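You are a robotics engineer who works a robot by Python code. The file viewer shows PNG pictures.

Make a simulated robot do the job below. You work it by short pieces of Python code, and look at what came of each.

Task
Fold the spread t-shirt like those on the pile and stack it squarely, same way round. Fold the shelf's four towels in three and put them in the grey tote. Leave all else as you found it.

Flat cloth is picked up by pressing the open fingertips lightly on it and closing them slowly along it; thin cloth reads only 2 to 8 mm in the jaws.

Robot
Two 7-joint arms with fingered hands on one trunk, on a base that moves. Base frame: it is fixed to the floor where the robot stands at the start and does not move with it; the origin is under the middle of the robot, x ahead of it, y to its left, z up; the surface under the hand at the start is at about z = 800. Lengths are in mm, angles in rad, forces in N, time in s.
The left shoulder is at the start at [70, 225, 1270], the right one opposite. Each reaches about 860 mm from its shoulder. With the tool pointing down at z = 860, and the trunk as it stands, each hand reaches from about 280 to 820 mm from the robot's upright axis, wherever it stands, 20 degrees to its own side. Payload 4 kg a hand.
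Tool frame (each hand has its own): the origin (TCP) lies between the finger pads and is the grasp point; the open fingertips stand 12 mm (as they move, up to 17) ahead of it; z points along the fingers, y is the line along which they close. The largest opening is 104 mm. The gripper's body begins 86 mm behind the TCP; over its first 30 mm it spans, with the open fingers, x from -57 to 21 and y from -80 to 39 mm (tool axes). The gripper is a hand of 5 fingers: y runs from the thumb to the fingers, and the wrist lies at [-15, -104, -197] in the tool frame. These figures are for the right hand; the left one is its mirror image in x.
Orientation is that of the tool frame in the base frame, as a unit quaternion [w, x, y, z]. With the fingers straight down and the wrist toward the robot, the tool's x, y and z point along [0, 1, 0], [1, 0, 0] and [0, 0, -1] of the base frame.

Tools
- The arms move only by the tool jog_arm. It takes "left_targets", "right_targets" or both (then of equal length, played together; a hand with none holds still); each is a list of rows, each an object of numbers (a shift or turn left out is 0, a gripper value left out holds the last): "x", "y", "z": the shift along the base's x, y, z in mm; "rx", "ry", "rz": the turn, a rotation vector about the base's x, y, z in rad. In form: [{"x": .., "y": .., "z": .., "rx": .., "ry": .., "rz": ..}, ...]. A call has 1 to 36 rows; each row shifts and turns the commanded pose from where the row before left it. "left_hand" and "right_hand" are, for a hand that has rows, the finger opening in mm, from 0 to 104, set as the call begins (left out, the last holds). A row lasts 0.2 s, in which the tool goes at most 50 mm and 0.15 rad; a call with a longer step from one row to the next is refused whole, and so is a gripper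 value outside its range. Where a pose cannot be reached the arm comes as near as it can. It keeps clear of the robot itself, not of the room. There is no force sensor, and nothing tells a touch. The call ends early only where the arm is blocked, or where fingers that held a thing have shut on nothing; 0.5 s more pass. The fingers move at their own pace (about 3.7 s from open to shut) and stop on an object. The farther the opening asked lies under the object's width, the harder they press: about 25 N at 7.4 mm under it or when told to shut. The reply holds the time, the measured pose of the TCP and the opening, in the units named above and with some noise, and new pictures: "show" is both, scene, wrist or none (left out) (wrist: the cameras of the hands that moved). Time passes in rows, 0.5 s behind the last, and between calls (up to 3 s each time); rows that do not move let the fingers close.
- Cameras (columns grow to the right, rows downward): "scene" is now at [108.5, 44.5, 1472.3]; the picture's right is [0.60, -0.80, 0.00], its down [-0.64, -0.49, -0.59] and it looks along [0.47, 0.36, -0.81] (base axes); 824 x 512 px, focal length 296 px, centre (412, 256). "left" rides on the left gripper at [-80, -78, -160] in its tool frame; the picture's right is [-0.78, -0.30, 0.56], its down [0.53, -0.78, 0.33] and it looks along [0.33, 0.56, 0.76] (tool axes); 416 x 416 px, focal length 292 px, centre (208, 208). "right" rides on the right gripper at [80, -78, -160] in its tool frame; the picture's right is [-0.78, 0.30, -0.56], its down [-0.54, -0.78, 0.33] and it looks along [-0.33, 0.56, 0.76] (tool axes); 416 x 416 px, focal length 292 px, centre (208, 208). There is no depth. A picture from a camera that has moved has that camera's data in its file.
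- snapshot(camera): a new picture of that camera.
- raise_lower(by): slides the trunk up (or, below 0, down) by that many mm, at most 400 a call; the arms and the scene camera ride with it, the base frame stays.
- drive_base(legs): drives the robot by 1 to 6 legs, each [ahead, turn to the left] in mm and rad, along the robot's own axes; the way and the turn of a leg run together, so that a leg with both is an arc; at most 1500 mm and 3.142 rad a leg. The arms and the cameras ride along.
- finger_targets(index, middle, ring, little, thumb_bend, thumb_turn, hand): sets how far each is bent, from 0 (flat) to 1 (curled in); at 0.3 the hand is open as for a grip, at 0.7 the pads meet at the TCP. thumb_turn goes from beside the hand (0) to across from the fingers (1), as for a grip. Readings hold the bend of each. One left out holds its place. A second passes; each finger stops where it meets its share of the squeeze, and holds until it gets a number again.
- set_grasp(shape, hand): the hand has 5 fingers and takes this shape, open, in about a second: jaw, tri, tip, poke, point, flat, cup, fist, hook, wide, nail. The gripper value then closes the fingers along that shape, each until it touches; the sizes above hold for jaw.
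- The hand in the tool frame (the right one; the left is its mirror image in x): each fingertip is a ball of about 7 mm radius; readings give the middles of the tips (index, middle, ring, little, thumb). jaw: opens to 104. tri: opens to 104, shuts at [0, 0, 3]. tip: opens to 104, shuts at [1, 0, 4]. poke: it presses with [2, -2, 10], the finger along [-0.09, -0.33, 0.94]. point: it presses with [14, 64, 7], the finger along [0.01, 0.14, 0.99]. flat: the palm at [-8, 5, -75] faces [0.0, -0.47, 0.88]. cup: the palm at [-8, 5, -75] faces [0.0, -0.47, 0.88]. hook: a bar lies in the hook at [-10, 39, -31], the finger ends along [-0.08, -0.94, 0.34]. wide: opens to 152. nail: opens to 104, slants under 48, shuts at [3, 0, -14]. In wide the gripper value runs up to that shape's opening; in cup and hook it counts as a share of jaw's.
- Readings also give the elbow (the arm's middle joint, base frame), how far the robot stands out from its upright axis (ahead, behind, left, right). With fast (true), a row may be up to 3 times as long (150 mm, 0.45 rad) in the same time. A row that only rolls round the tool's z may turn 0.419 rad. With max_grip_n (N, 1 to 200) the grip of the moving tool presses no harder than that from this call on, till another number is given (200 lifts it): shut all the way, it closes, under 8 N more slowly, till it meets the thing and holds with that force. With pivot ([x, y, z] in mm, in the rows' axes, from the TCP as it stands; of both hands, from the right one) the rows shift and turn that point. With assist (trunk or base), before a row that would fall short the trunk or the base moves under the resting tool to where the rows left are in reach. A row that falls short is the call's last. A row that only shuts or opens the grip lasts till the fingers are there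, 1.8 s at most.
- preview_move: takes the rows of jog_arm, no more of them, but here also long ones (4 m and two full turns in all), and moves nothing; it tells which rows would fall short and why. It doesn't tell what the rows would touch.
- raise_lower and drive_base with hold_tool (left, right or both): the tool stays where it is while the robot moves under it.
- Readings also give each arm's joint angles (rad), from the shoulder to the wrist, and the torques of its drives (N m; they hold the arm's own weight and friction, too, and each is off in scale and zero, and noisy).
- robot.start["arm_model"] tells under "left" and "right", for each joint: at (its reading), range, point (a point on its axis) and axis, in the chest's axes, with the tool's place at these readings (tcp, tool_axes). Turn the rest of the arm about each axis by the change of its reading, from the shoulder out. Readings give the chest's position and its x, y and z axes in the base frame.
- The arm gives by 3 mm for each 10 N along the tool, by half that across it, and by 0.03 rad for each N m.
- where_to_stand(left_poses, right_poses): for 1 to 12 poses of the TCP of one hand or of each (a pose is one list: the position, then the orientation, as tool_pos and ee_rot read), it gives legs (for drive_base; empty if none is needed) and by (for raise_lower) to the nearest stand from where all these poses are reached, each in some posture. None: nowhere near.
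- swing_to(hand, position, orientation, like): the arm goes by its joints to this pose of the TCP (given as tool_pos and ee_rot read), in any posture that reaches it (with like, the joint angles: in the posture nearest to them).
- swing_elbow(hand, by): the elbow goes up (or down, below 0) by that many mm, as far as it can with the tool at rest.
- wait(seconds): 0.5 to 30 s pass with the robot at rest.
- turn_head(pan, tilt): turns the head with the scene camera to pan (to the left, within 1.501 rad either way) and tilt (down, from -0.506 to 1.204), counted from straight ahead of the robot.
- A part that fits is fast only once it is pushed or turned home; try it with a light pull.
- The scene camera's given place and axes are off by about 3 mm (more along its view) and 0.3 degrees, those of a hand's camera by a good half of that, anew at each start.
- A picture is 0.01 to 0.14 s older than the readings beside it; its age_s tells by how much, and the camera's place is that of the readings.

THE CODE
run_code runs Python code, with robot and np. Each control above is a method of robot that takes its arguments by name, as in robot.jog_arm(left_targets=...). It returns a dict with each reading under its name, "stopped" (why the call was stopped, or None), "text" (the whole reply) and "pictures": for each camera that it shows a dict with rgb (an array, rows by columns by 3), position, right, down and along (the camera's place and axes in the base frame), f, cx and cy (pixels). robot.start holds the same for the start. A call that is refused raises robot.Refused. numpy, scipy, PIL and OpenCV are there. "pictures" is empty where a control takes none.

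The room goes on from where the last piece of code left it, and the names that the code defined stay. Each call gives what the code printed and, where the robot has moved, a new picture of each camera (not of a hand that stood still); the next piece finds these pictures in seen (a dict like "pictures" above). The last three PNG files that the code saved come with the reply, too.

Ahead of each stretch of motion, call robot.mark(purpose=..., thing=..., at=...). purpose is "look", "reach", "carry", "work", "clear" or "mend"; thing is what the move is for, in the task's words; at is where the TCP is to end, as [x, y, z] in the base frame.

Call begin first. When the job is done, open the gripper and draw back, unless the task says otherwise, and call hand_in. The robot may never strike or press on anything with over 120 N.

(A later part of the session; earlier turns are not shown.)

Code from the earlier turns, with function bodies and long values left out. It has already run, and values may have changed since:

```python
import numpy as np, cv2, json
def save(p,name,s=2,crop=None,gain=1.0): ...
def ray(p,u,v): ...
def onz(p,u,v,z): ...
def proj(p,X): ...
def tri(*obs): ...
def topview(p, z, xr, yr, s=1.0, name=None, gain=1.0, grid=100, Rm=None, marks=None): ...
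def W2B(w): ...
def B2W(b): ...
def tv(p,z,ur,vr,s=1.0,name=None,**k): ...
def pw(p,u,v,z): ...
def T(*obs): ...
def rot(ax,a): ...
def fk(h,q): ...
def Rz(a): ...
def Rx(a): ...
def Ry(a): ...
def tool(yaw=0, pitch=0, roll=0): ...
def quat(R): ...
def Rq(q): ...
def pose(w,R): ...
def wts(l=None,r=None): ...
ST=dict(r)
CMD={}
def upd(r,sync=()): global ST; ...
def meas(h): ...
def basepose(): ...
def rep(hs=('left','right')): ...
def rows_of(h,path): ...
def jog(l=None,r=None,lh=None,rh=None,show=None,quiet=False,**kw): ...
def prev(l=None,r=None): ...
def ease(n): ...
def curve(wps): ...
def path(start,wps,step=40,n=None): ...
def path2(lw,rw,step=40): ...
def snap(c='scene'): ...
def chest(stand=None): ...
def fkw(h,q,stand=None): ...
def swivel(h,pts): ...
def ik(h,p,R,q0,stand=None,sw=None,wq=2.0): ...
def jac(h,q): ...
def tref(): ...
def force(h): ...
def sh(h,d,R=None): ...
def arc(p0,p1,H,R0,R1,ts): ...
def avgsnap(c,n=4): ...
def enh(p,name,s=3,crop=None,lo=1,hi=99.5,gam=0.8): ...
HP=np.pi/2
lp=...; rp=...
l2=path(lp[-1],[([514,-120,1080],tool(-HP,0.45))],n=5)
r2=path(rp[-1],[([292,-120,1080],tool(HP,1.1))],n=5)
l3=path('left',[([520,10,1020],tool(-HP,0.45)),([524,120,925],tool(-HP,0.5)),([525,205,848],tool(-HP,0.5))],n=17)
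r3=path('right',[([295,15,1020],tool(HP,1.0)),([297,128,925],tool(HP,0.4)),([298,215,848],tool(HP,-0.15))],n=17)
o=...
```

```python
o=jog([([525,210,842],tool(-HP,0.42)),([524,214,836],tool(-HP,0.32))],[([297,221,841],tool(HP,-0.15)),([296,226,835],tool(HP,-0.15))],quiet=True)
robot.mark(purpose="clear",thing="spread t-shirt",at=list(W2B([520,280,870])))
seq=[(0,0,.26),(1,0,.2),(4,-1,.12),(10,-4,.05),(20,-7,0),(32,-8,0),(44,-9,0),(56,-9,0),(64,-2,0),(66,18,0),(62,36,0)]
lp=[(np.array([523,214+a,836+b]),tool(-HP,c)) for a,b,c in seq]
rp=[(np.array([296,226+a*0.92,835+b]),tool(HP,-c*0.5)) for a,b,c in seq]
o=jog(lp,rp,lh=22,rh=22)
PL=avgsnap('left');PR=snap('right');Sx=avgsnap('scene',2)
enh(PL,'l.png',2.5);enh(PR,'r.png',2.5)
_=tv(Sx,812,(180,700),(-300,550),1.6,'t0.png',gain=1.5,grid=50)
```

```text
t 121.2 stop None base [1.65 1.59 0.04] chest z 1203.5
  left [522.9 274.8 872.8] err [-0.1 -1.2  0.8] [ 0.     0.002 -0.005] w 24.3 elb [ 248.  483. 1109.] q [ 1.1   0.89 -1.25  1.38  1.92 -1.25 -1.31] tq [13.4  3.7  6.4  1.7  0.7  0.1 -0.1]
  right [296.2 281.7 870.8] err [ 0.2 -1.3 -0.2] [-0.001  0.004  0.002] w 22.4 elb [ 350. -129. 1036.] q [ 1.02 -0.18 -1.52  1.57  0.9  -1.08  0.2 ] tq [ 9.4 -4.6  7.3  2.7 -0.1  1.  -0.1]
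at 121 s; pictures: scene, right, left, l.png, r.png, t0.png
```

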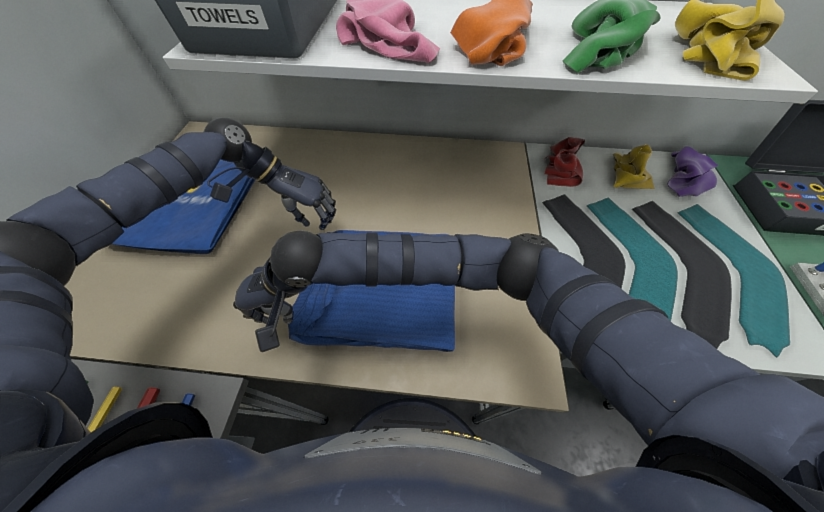

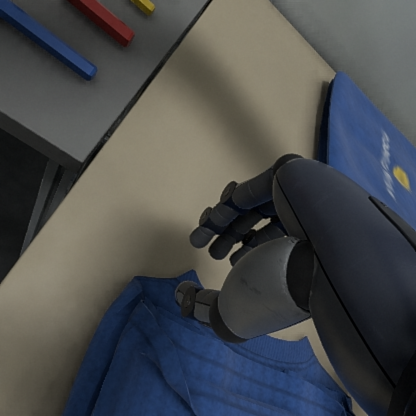

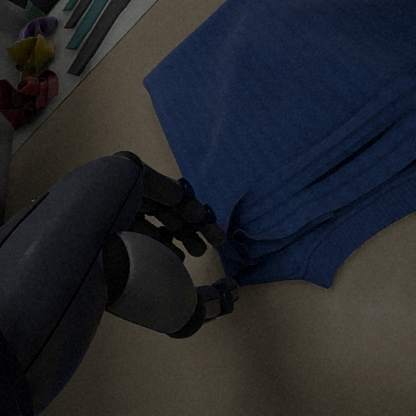

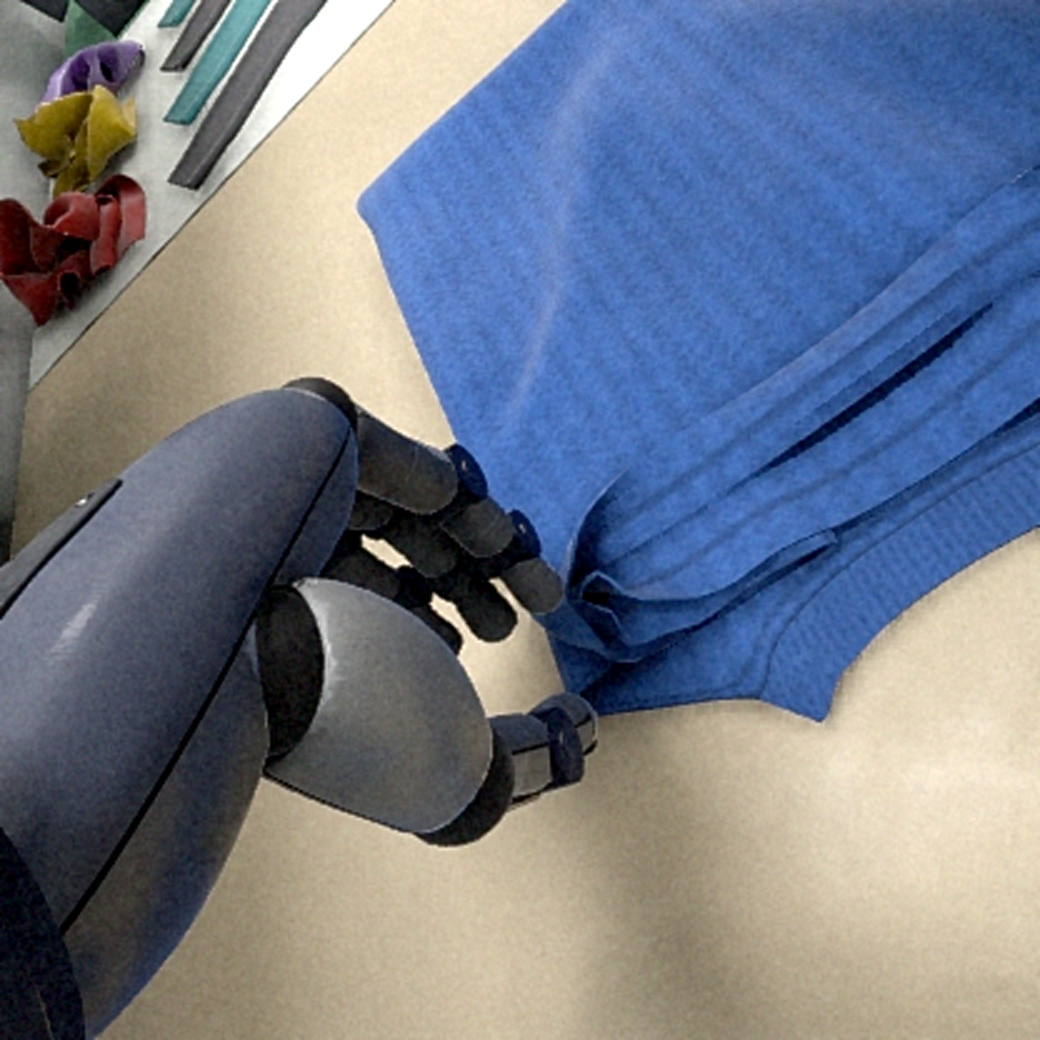

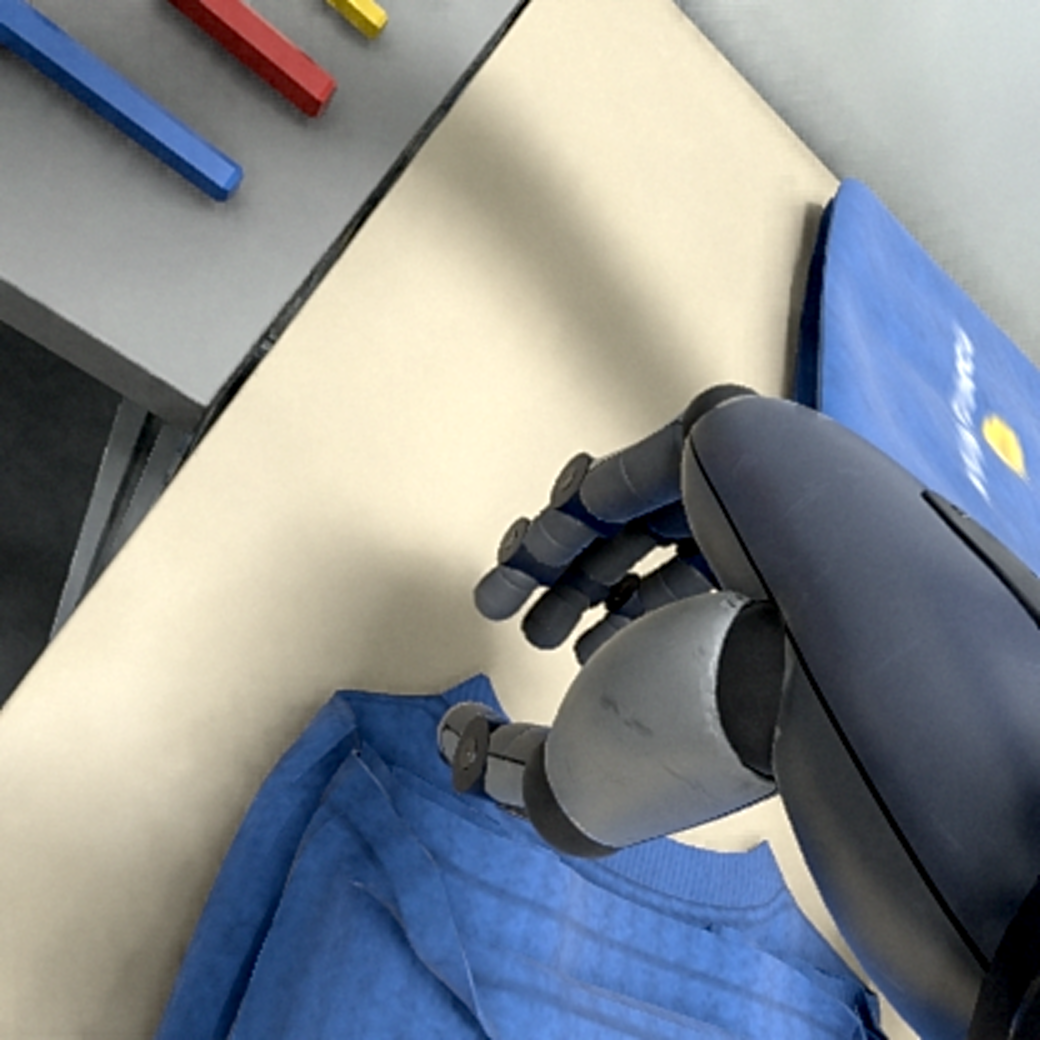

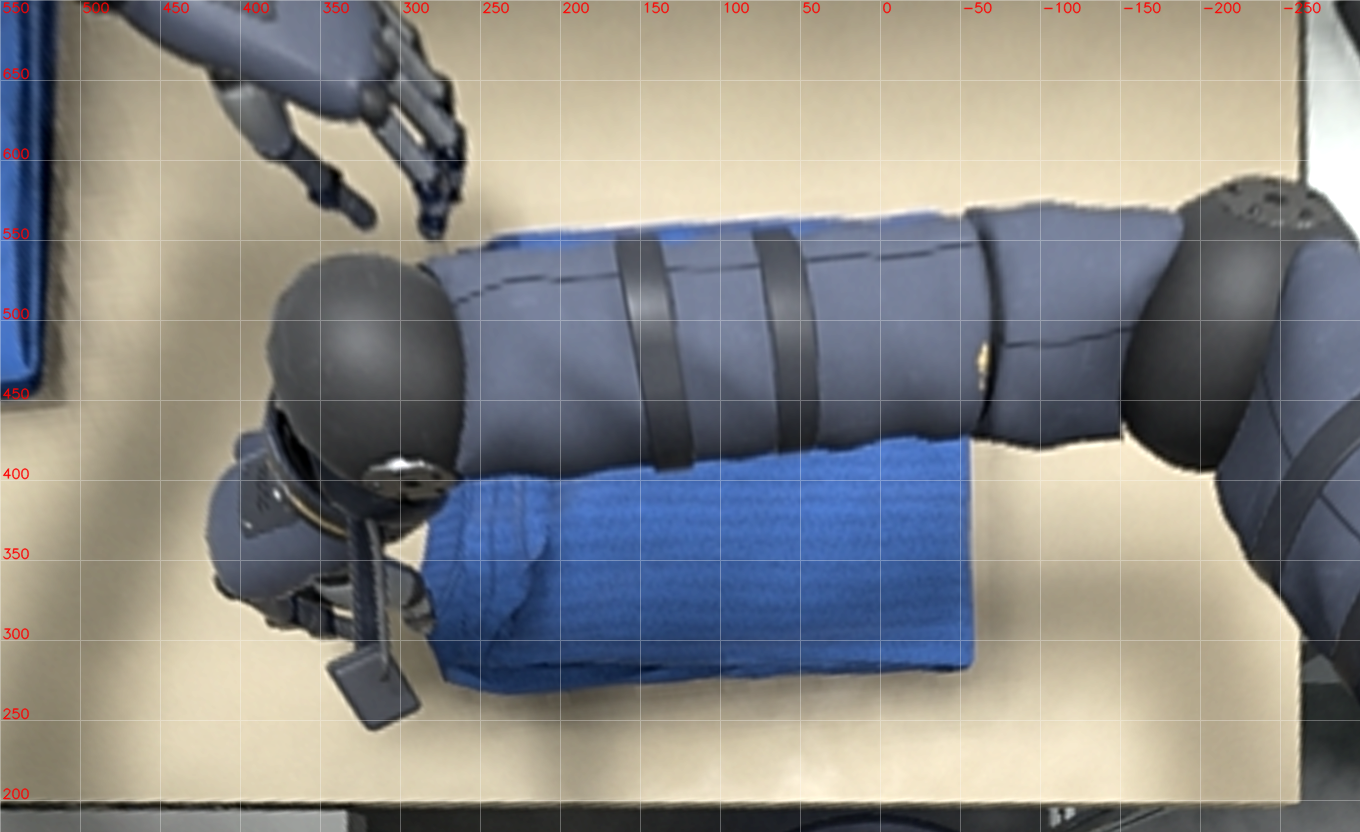

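```python
def bl(o):
    return o.get('legs')
b0=basepose()
o=wts(l=[([186,80,805],tool(0,1.3))],r=[([186,-140,805],tool(0,1.3))])
o=wts(l=[([0,80,805],tool(0,1.3))],r=[([0,-140,805],tool(0,1.3))])
st=(-200,0,0.04,1203)
for h,p,R,q0 in(('left',[469,177,822],tool(-1.2),ST['left_joint angles']),('left',[254,25,822],tool(0.32),ST['left_joint angles']),('left',[186,80,805],tool(0,1.3),[-0.5,0.3,0,1.6,0,0,0]),
                ('right',[359,37,822],tool(-0.2),ST['right_joint angles']),('right',[394,-85,822],tool(1.32),ST['right_joint angles']),('right',[186,-140,805],tool(0,1.3),[-0.5,0.3,0,1.6,0,0,0])):
    q,e,pts=ik(h,np.array(p,float),R,np.array(q0,float),stand=st,sw=0.8,wq=0.5);print(h,p,q.round(2),round(e,1),pts[3].round(),pts[5].round())
```

```text
[[-75.0, 0.0]] 0.0 -> [-69.  29.] -0.4
[[-225.0, 0.0]] 0.0 -> [-207.   87.] -0.4
left [469, 177, 822] [ 1.02  0.28 -0.74  0.7   1.34 -1.22 -1.15] 0.0 [ 138.  318. 1048.] [ 445.  280. 1019.]
left [254, 25, 822] [ 0.66  0.24 -1.22  1.89  0.06 -1.83  1.46] 0.0 [ 62. 296. 950.] [ 150.    6. 1019.]
left [186, 80, 805] [ 0.32  0.47 -1.71  1.59  1.5   1.7  -1.11] 0.0 [-51. 362. 914.] [-32.  95. 757.]
right [359, 37, 822] [ 0.78  0.11 -1.11  1.51  0.12 -1.6   1.28] 0.0 [ 117. -233.  974.] [ 254.   43. 1019.]
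right [394, -85, 822] [ 0.77  0.41 -0.72  1.28  1.22 -1.25 -0.84] 0.0 [ 108. -333.  992.] [ 383. -190. 1019.]
right [186, -140, 805] [ 0.04  0.65 -1.34  1.67  1.33  1.56 -1.  ] 0.0 [ -99. -405.  929.] [ -32. -155.  757.]
at 121 s; pictures: scene
```

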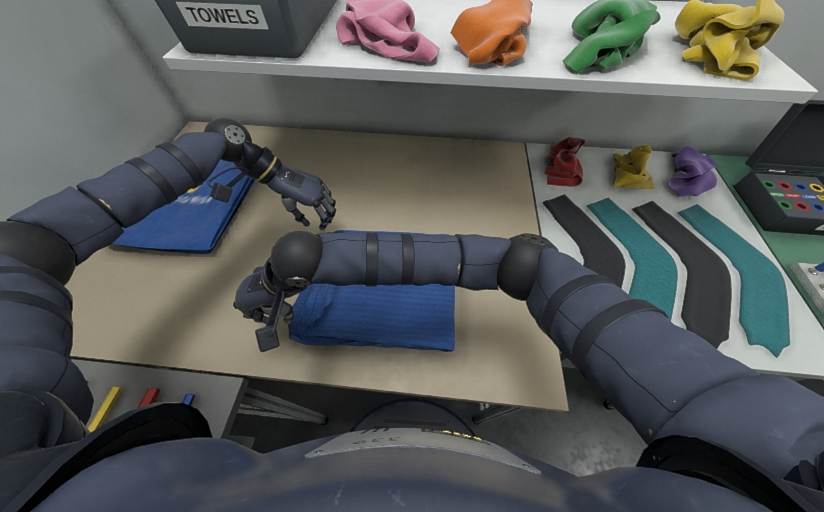

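```python
robot.mark(purpose="reach",thing="folded t-shirt",at=list(W2B([465,175,825])))
lp,rp=path2([([465,175,860],tool(-1.2))],[([340,120,872],tool(0.5)),([359,37,860],tool(-0.15))],step=42)
o=prev(lp,rp)
if 'every row' in o['text']:
    o=jog(lp,rp,lh=0,rh=0)
    o=robot.drive_base(legs=[[-200,0]],hold_tool='both');upd(o);rep()
    PL=avgsnap('left');PR=snap('right');Sx=avgsnap('scene',2)
    enh(PL,'l.png',2);enh(PR,'r.png',2)
    _=tv(Sx,812,(180,700),(-300,550),1.6,'t0.png',gain=1.5,grid=50)
```

```text
every row is in reach
left fingertips at the last pose, as now bent (base frame): [[368.0, 323.0, 856.0], [380.0, 335.0, 856.0], [392.0, 346.0, 860.0], [405.0, 355.0, 872.0], [347.0, 354.0, 857.0]]
right fingertips at the last pose, as now bent (base frame): [[332.0, 183.0, 856.0], [337.0, 166.0, 856.0], [341.0, 151.0, 860.0], [346.0, 136.0, 872.0], [298.0, 168.0, 857.0]]
t 124.6 stop None base [1.65 1.59 0.04] chest z 1203.4
  left [463.9 173.8 860.8] err [-1.1 -1.2  0.8] [ 0.     0.002 -0.001] w 0.0 elb [ 226.  496. 1106.] q [ 1.05  0.96 -1.37  1.88  1.5  -0.84 -0.46] tq [11.6  3.6  6.7  2.1  0.4  0.6 -0. ]
  right [358.9  36.4 860.1] err [-0.1 -0.6  0.1] [ 0.005 -0.004  0.005] w 0.0 elb [ 355. -255. 1023.] q [ 0.99  0.2  -1.65  2.14  0.38 -2.    1.93] tq [ 9.  -1.6  6.2  2.3 -0.5 -0.1 -0.1]
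t 129.5 stop None base [-1.9848e+02 -6.9300e+00  5.0000e-02] chest z 1202.5
  left [464.4 173.6 860.2] err [-0.6 -1.4  0.2] [ 0.     0.002 -0.001] w 0.0 elb [ 142.  353. 1097.] q [ 1.2   0.44 -1.24  0.83  1.77 -1.09 -1.05] tq [18.7  1.3  5.3  2.6  0.6  0.4  0. ]
  right [359.   36.  860.4] err [-0.  -1.   0.4] [ 0.001 -0.002  0.002] w 0.0 elb [ 181. -266. 1068.] q [ 1.14  0.21 -1.49  1.57  0.51 -1.54  1.56] tq [12.1 -1.   6.9  1.9 -0.7  0.  -0. ]
at 130 s; pictures: scene, right, left, l.png, r.png, t0.png
```

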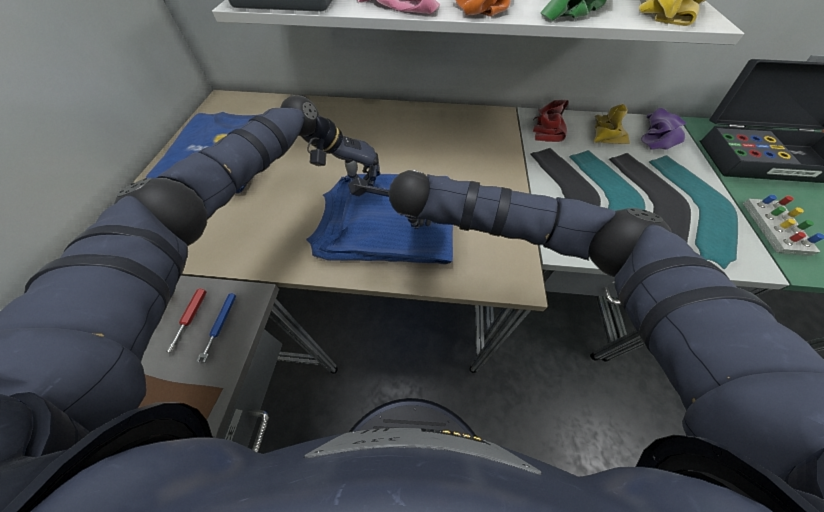

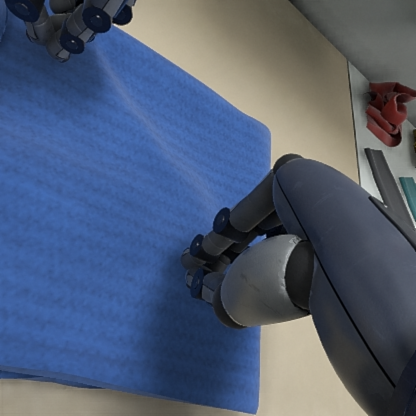

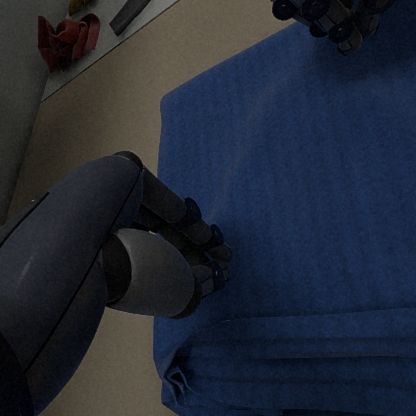

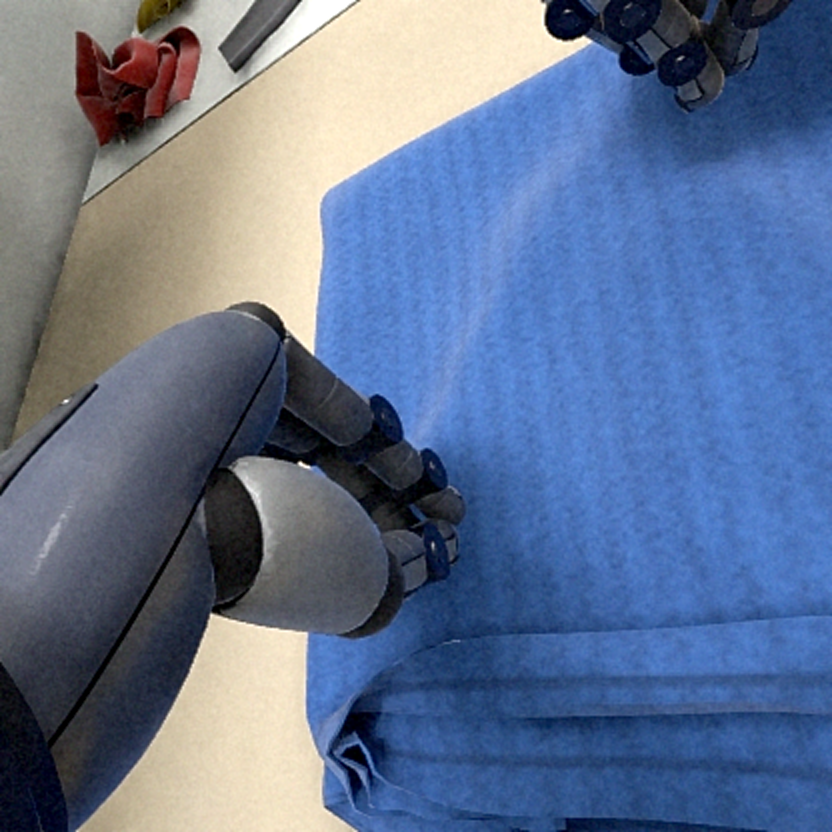

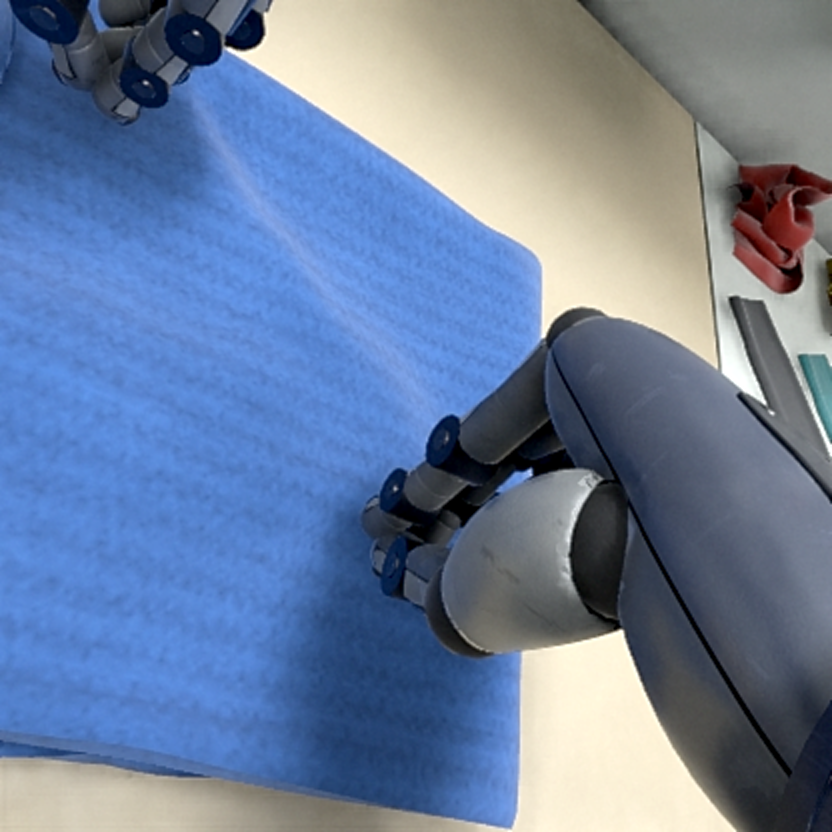

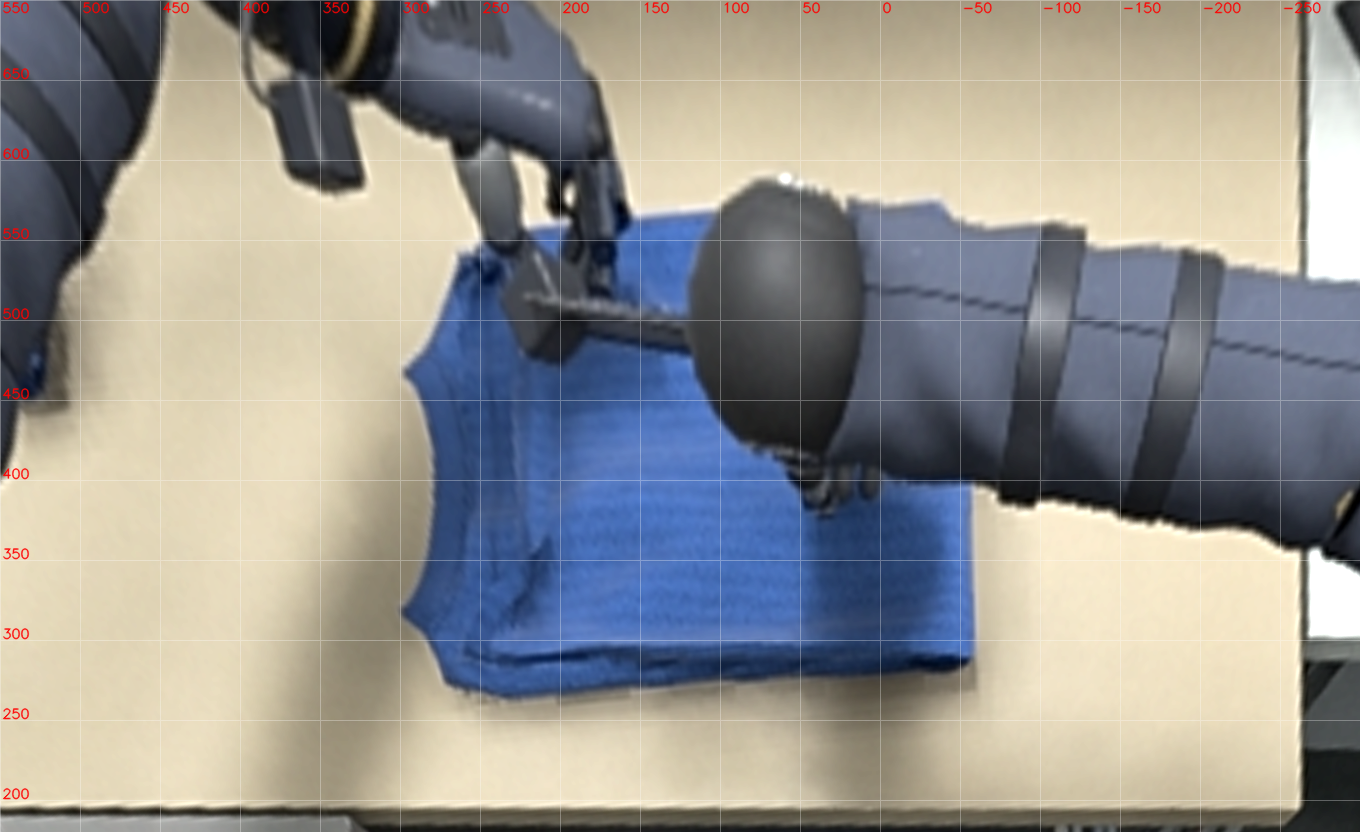

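```python
robot.mark(purpose="work",thing="folded t-shirt, turn it and slide its open end over the table's edge",at=list(W2B([257,23,821])))
lp=path('left',[([465,175,821],tool(-1.2))],step=14);rp=path('right',[([359,37,818.5],tool(-0.15))],n=len(lp))
o=jog(lp,rp)
def rigid(h,c0,cs,angs):
    p0,R0=CMD[h];out=[]
    for c,a in zip(cs,angs):
        d=Rz(a)@np.array([p0[0]-c0[0],p0[1]-c0[1],0]);out.append((np.array([c[0]+d[0],c[1]+d[1],p0[2]]),Rz(a)@R0))
    return out
n=22;t=ease(n);sm=lambda x:np.clip(x,0,1)**2*(3-2*np.clip(x,0,1))
angs=1.57*np.clip(t/0.85,0,1);cs=[(414-89*sm((a-0.55)/0.45),107-137*np.clip(a/0.8,0,1)) for a in t]
lp=rigid('left',(412,107),cs,angs);rp=rigid('right',(412,107),cs,angs)
o=prev(lp,rp);print(lp[-1][0],rp[-1][0])
```

```text
t 130.8 stop None base [-1.9839e+02 -6.9700e+00  5.0000e-02] chest z 1202.5
  left [464.3 173.3 822.3] err [-0.7 -1.7  1.3] [-0.002  0.    -0.001] w 0.0 elb [ 143.  339. 1080.] q [ 1.15  0.39 -1.22  0.74  1.77 -1.06 -1.14] tq [17.4  0.9  3.8  2.2  0.4  0.  -0. ]
  right [359.3  36.2 819.2] err [ 0.3 -0.8  0.7] [ 0.002 -0.003  0.002] w 0.0 elb [ 172. -262. 1049.] q [ 1.08  0.19 -1.52  1.5   0.44 -1.47  1.57] tq [11.5 -0.9  6.1  1.9 -0.5 -0.  -0.1]
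every row is in reach
left fingertips at the last pose, as now bent (base frame): [[236.0, 116.0, 817.0], [223.0, 127.0, 817.0], [209.0, 139.0, 821.0], [200.0, 152.0, 833.0], [228.0, 119.0, 820.0]]
right fingertips at the last pose, as now bent (base frame): [[391.0, 74.0, 816.0], [405.0, 82.0, 815.0], [423.0, 83.0, 818.0], [437.0, 88.0, 831.0], [399.0, 75.0, 818.0]]
[257.04222688  23.05413341 821.        ] [394.95777249 -83.05572607 818.5       ]
at 131 s; pictures: scene, right, left
```

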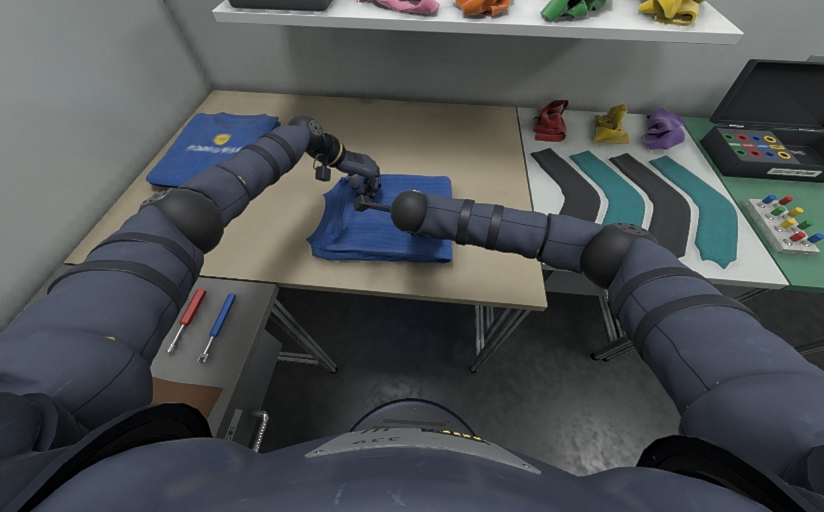

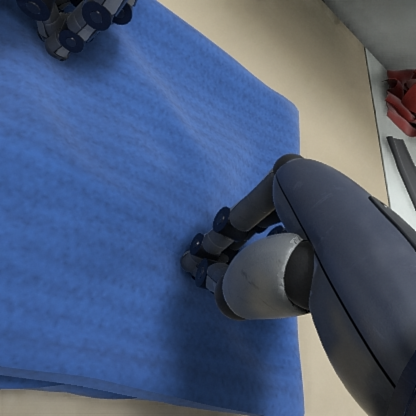

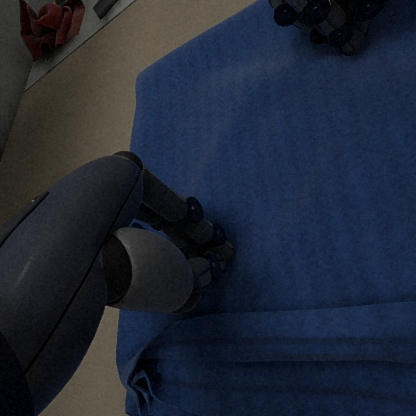

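```python
lp=[(p-[0,0,1.2],R) for p,R in lp];rp=[(p-[0,0,1.5],R) for p,R in rp]
o=jog(lp[:16],rp[:16])
Sx=avgsnap('scene',2)
_=tv(Sx,812,(100,700),(-300,450),1.6,'t0.png',gain=1.5,grid=50)
```

```text
t 136.7 stop None base [-1.9839e+02 -6.9700e+00  5.0000e-02] chest z 1203.3
  left [320.4  41.7 821.4] err [-0.4 -2.1  1.6] [-0.005 -0.004  0.001] w 0.0 elb [ 112.  332. 1021.] q [ 0.94  0.37 -1.4   1.76  0.34 -1.53  1.48] tq [12.2 -0.6  4.7  3.2 -0.4 -0.   0. ]
  right [436.3 -87.2 818.6] err [ 0.  -0.9  1.6] [0.007 0.002 0.003] w 0.0 elb [ 165. -357. 1091.] q [ 1.18  0.49 -1.46  1.08  1.78 -0.84 -0.82] tq [12.4  1.   6.2  1.2  0.1  0.3 -0.1]
at 137 s; pictures: scene, right, left, t0.png
```

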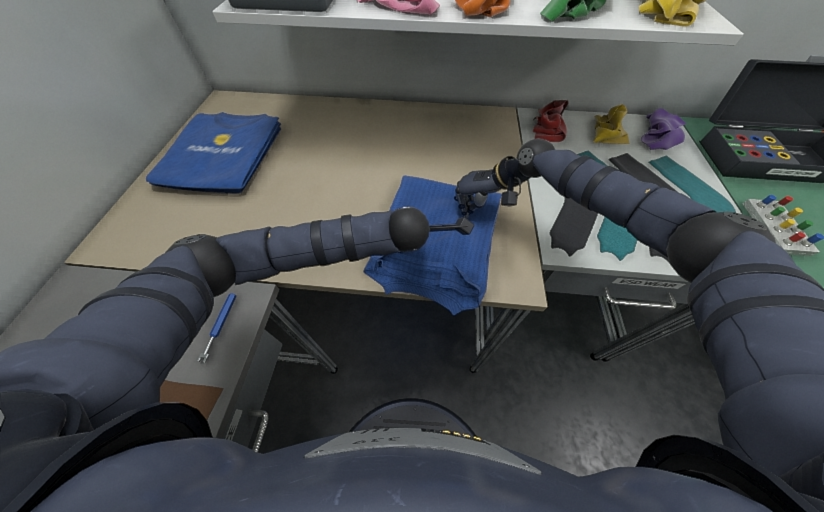

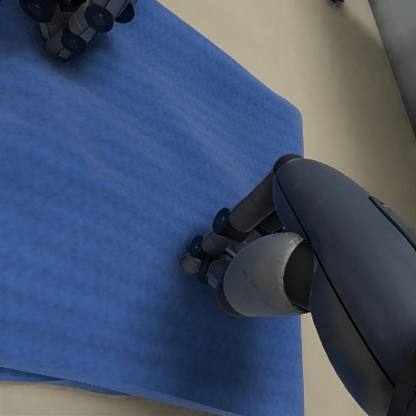

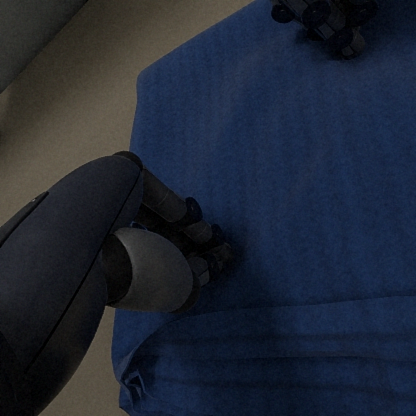

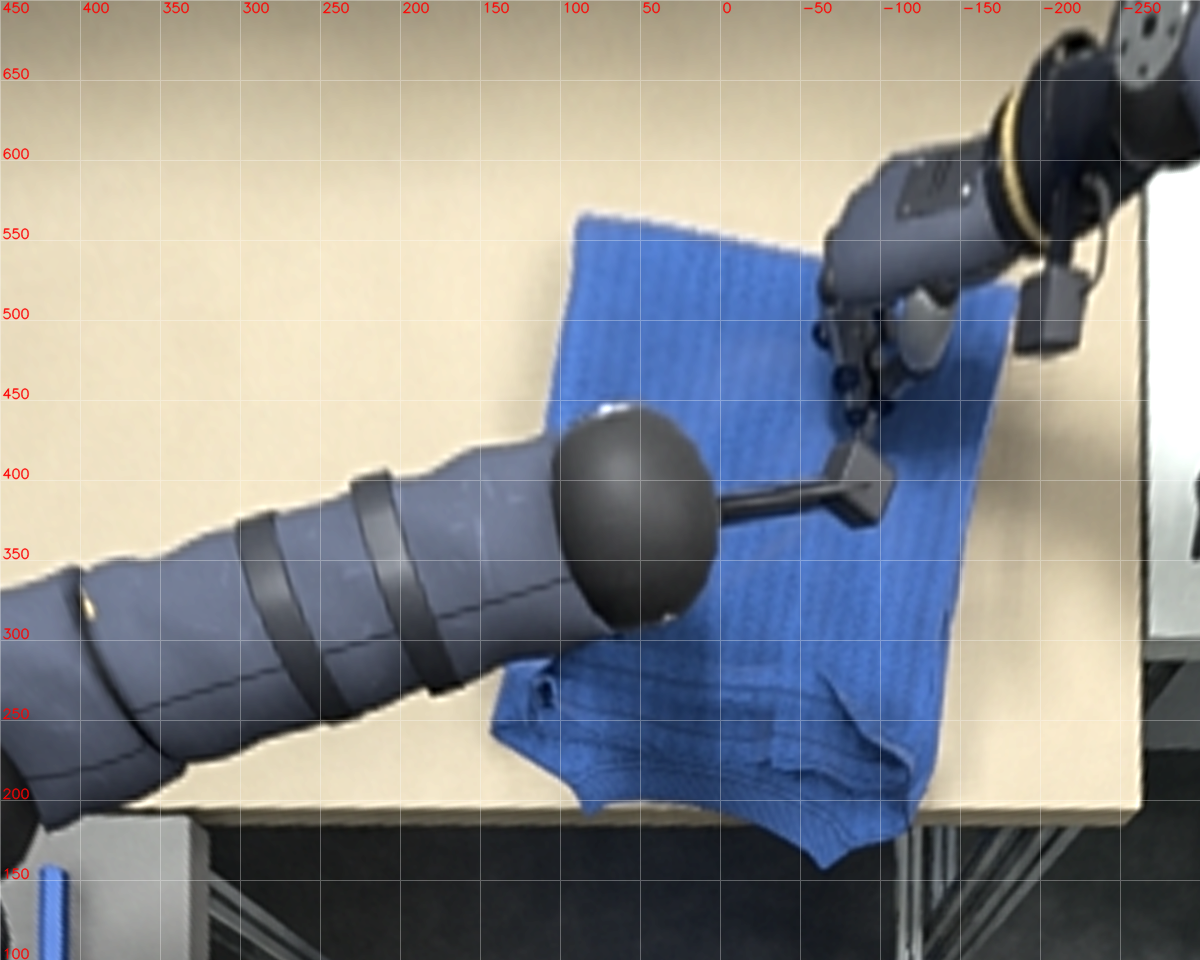

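```python
print(len(lp), np.linalg.norm(CMD['left'][0]-lp[15][0]), np.linalg.norm(CMD['right'][0]-rp[15][0]))
p_=snap('left');print('cam offset check',np.round(B2W(p_['position'])-(CMD['left'][0]+CMD['left'][1]@np.array([-80,-78,-160.])),1))
if np.linalg.norm(B2W(p_['position'])-(CMD['left'][0]+CMD['left'][1]@np.array([-80,-78,-160.])))<8:
    o=jog(lp[16:],rp[16:])
    PL=avgsnap('left');PR=snap('right');Sx=avgsnap('scene',2)
    enh(PL,'l.png',2.5);enh(Sx,'s.png',6,crop=(340,190,540,350))
    _=tv(Sx,808,(100,600),(-300,300),2,'t0.png',gain=1.5,grid=50)
```

```text
22 0.0 0.0
cam offset check [-1.6 -0.5  2.1]
t 141.2 stop None base [-1.9839e+02 -6.9700e+00  5.0000e-02] chest z 1203.4
  left [257.1  21.5 820.8] err [ 0.1 -1.6  1. ] [-0.003 -0.006 -0.004] w 0.0 elb [102. 304. 995.] q [ 0.86  0.29 -1.43  1.88  0.24 -1.81  1.71] tq [10.2 -0.6  4.   3.9 -0.3 -0.4 -0.1]
  right [395.5 -83.7 818.5] err [ 0.6 -0.7  1.5] [ 0.006 -0.002  0.001] w 0.0 elb [ 155. -375. 1086.] q [ 1.15  0.55 -1.44  1.22  1.79 -0.9  -0.94] tq [11.7  1.4  6.2  1.7  0.2  0.2  0. ]
at 143 s; pictures: scene, right, left, l.png, s.png, t0.png
```

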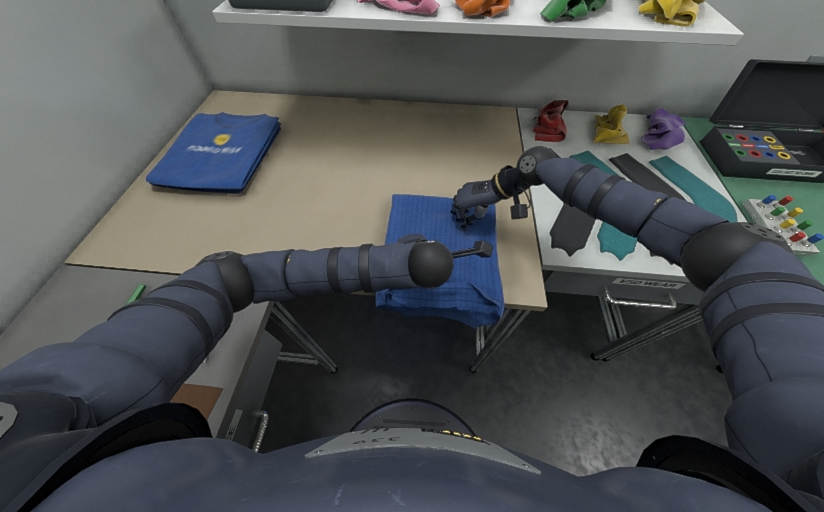

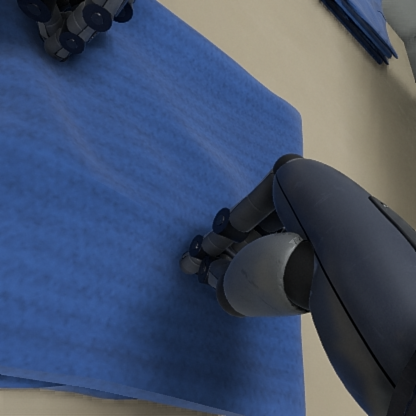

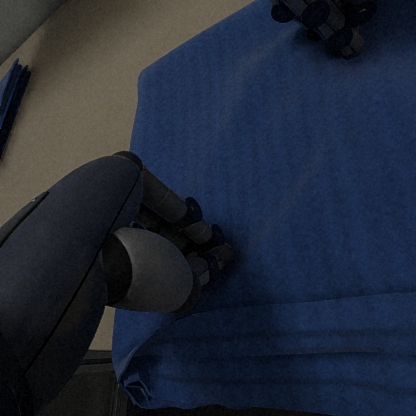

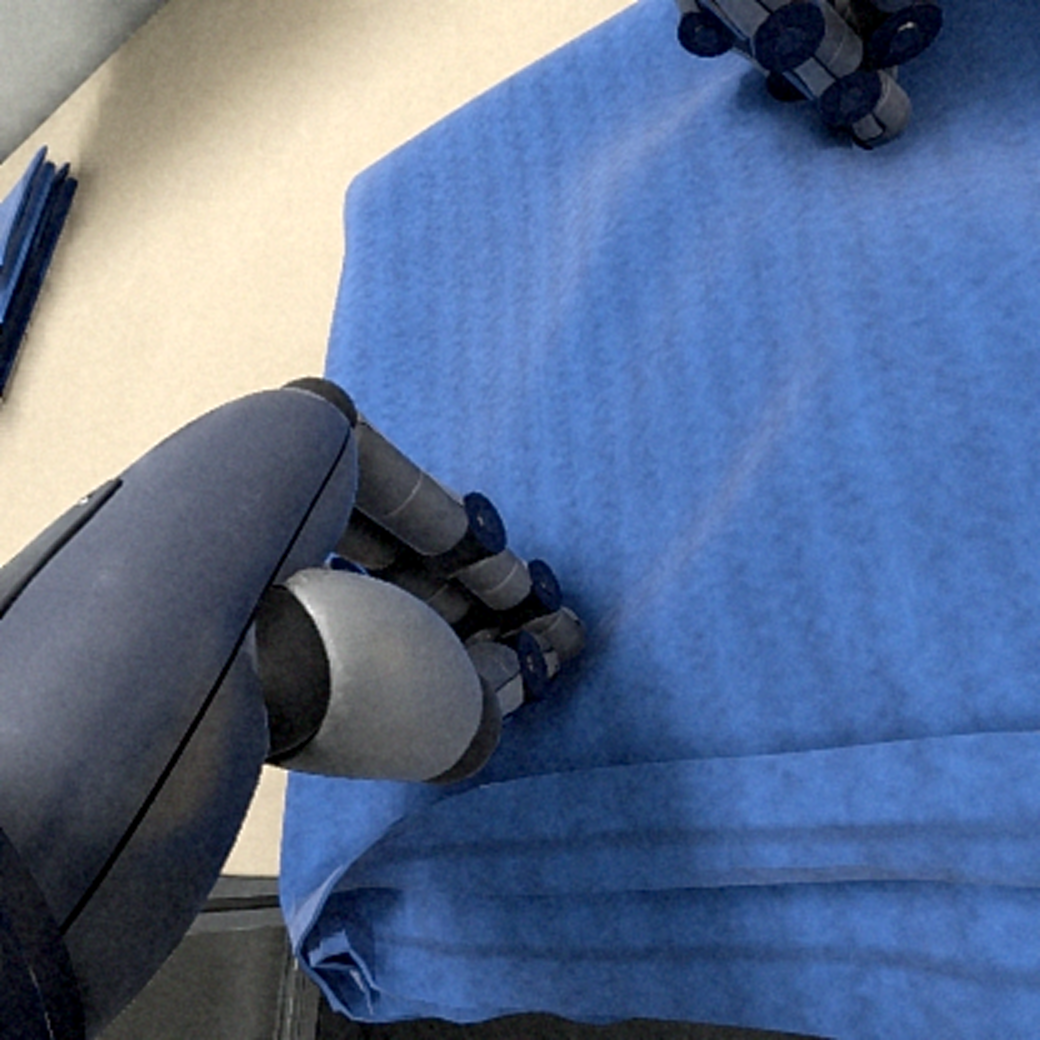

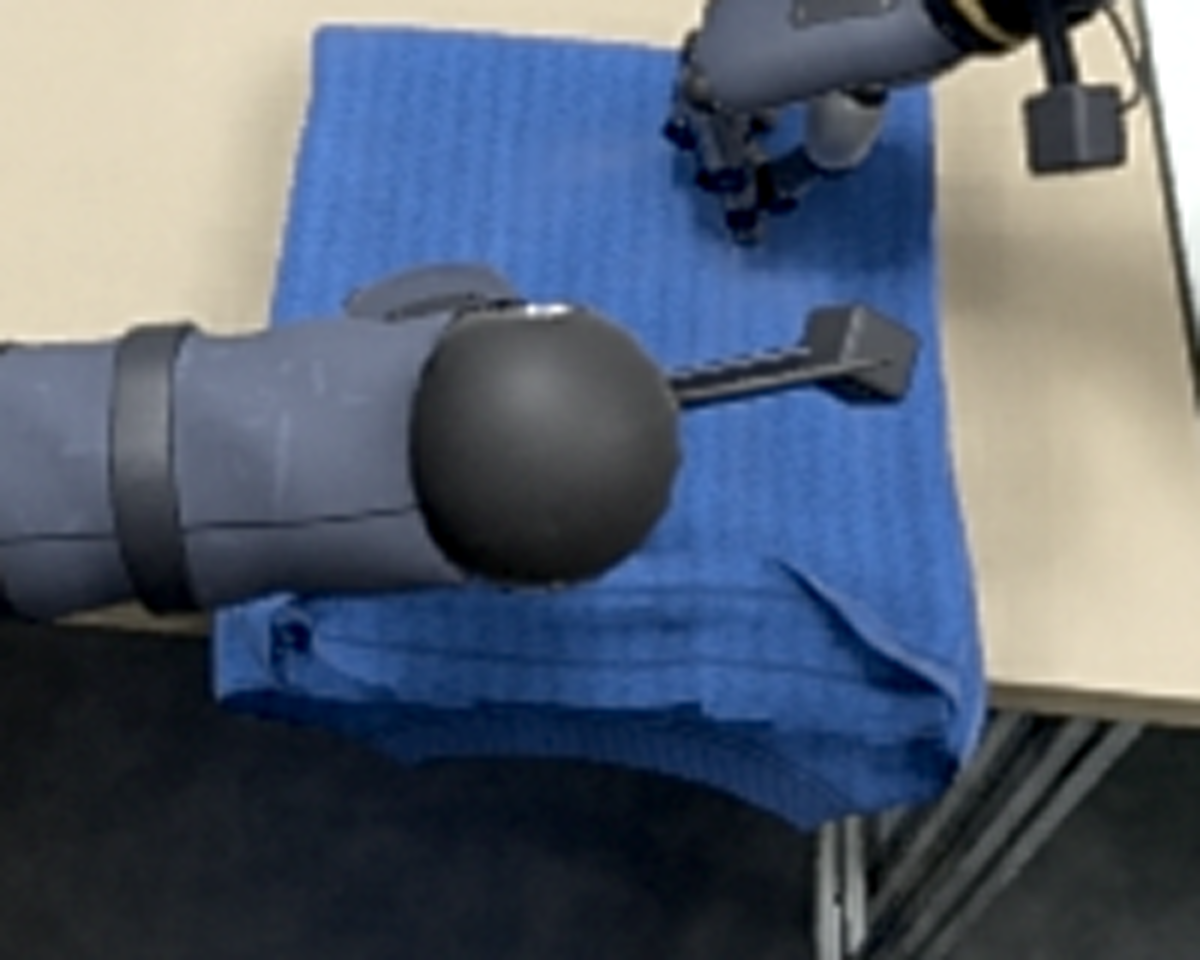

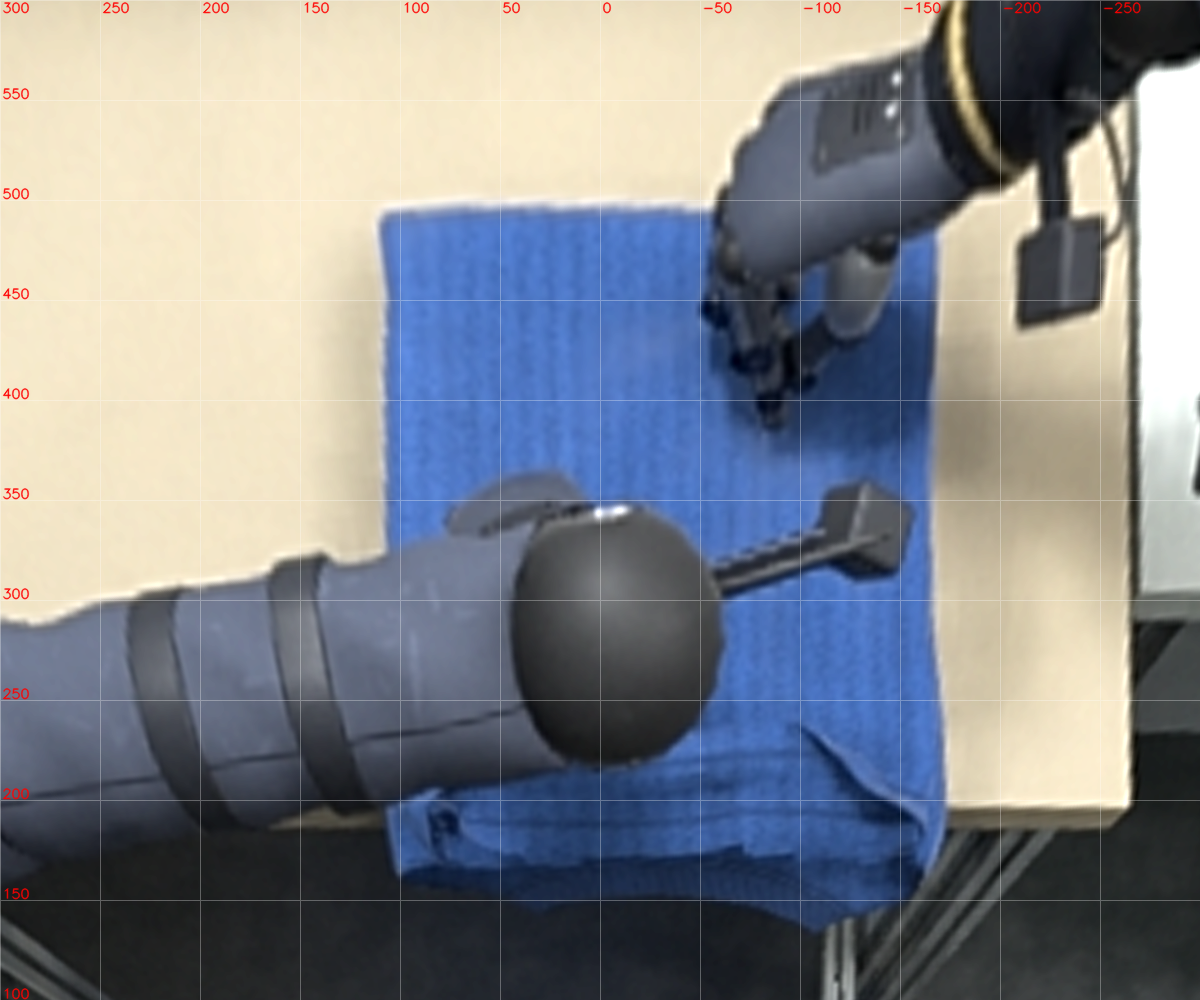

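```python
RL=tool(0,1.25);RR=tool(0.33,1.25)
l0=sh('left',[-6,0,0]);r0=sh('right',[-6,0,0])
lp=[sh('left',[-3,0,0]),l0,(l0[0]+[0,0,4.5],l0[1])]
lp+=path(lp[-1],[([205,12,825],tool(0.2,0.0)),([168,8,824],tool(0.1,0.05))],n=6)
rp=[sh('right',[-3,0,0])]+[r0]*(len(lp)-1)
la=path(lp[-1],[([135,35,835],tool(0.05,0.5)),([115,80,812],RL)],n=17)
ra=path(r0,[([385,-88,850],r0[1]),([200,-150,875],tool(0.6,0.7)),([118,-164,812],RR)],n=17)
print(len(lp));o=prev(lp+la+[([187,80,804],RL)],rp+ra+[([187,-140,804],RR)])
if 'every row' in o['text']:
    o=jog(lp,rp)
    robot.mark(purpose="reach",thing="folded t-shirt, both corners of the open end",at=list(W2B([187,80,804])))
    o=jog(la[:3],ra[:3],quiet=True)
    if not o['stopped']: o=jog(la[3:],ra[3:],lh=76,rh=76)
    PL=avgsnap('left');PR=snap('right');Sx=avgsnap('scene',2)
    enh(PL,'l.png',2.5);enh(PR,'r.png',2.5);enh(Sx,'s.png',6,crop=(340,190,540,380))
```

```text
9
every row is in reach
left fingertips at the last pose, as now bent (base frame): [[148.0, 140.0, 805.0], [141.0, 156.0, 804.0], [131.0, 169.0, 804.0], [115.0, 180.0, 809.0], [141.0, 146.0, 805.0]]
right fingertips at the last pose, as now bent (base frame): [[224.0, -50.0, 801.0], [238.0, -64.0, 806.0], [246.0, -77.0, 804.0], [247.0, -96.0, 810.0], [229.0, -59.0, 806.0]]
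t 147.5 stop None base [-1.9839e+02 -6.9700e+00  5.0000e-02] chest z 1201.7
  left [167.5   6.1 824.4] err [-0.5 -1.9  0.4] [-0.005  0.003  0.001] w 0.0 elb [ 88. 318. 984.] q [ 0.82  0.33 -1.61  2.15  0.12 -1.85  1.68] tq [ 9.4 -1.2  4.7  4.2 -0.8 -0.1 -0. ]
  right [389.1 -84.3 818.4] err [ 0.2 -1.2  1.4] [ 0.006 -0.002  0.001] w 0.0 elb [ 153. -380. 1090.] q [ 1.17  0.57 -1.48  1.25  1.8  -0.88 -0.92] tq [11.9  1.   6.4  1.7  0.2  0.1 -0. ]
t 153.6 stop None base [-1.9848e+02 -6.9300e+00  5.0000e-02] chest z 1201.8
  left [114.4  78.2 812.1] err [-0.6 -1.8  0.1] [ 0.004 -0.001 -0.003] w 74.1 elb [-92. 372. 913.] q [ 0.2   0.53 -1.75  1.73 -1.74 -1.74  1.93] tq [ 2.7  1.3  1.   5.6 -1.1 -0.4  0. ]
  right [ 118.3 -164.9  812.3] err [ 0.3 -0.9  0.3] [ 0.001 -0.005  0.001] w 77.6 elb [-337. -271.  956.] q [-0.79  0.09 -0.01  1.8  -0.22  0.92  0.26] tq [-1.6  1.2  1.   4.3  0.1  1.1 -0. ]
at 154 s; pictures: scene, right, left, l.png, r.png, s.png
```

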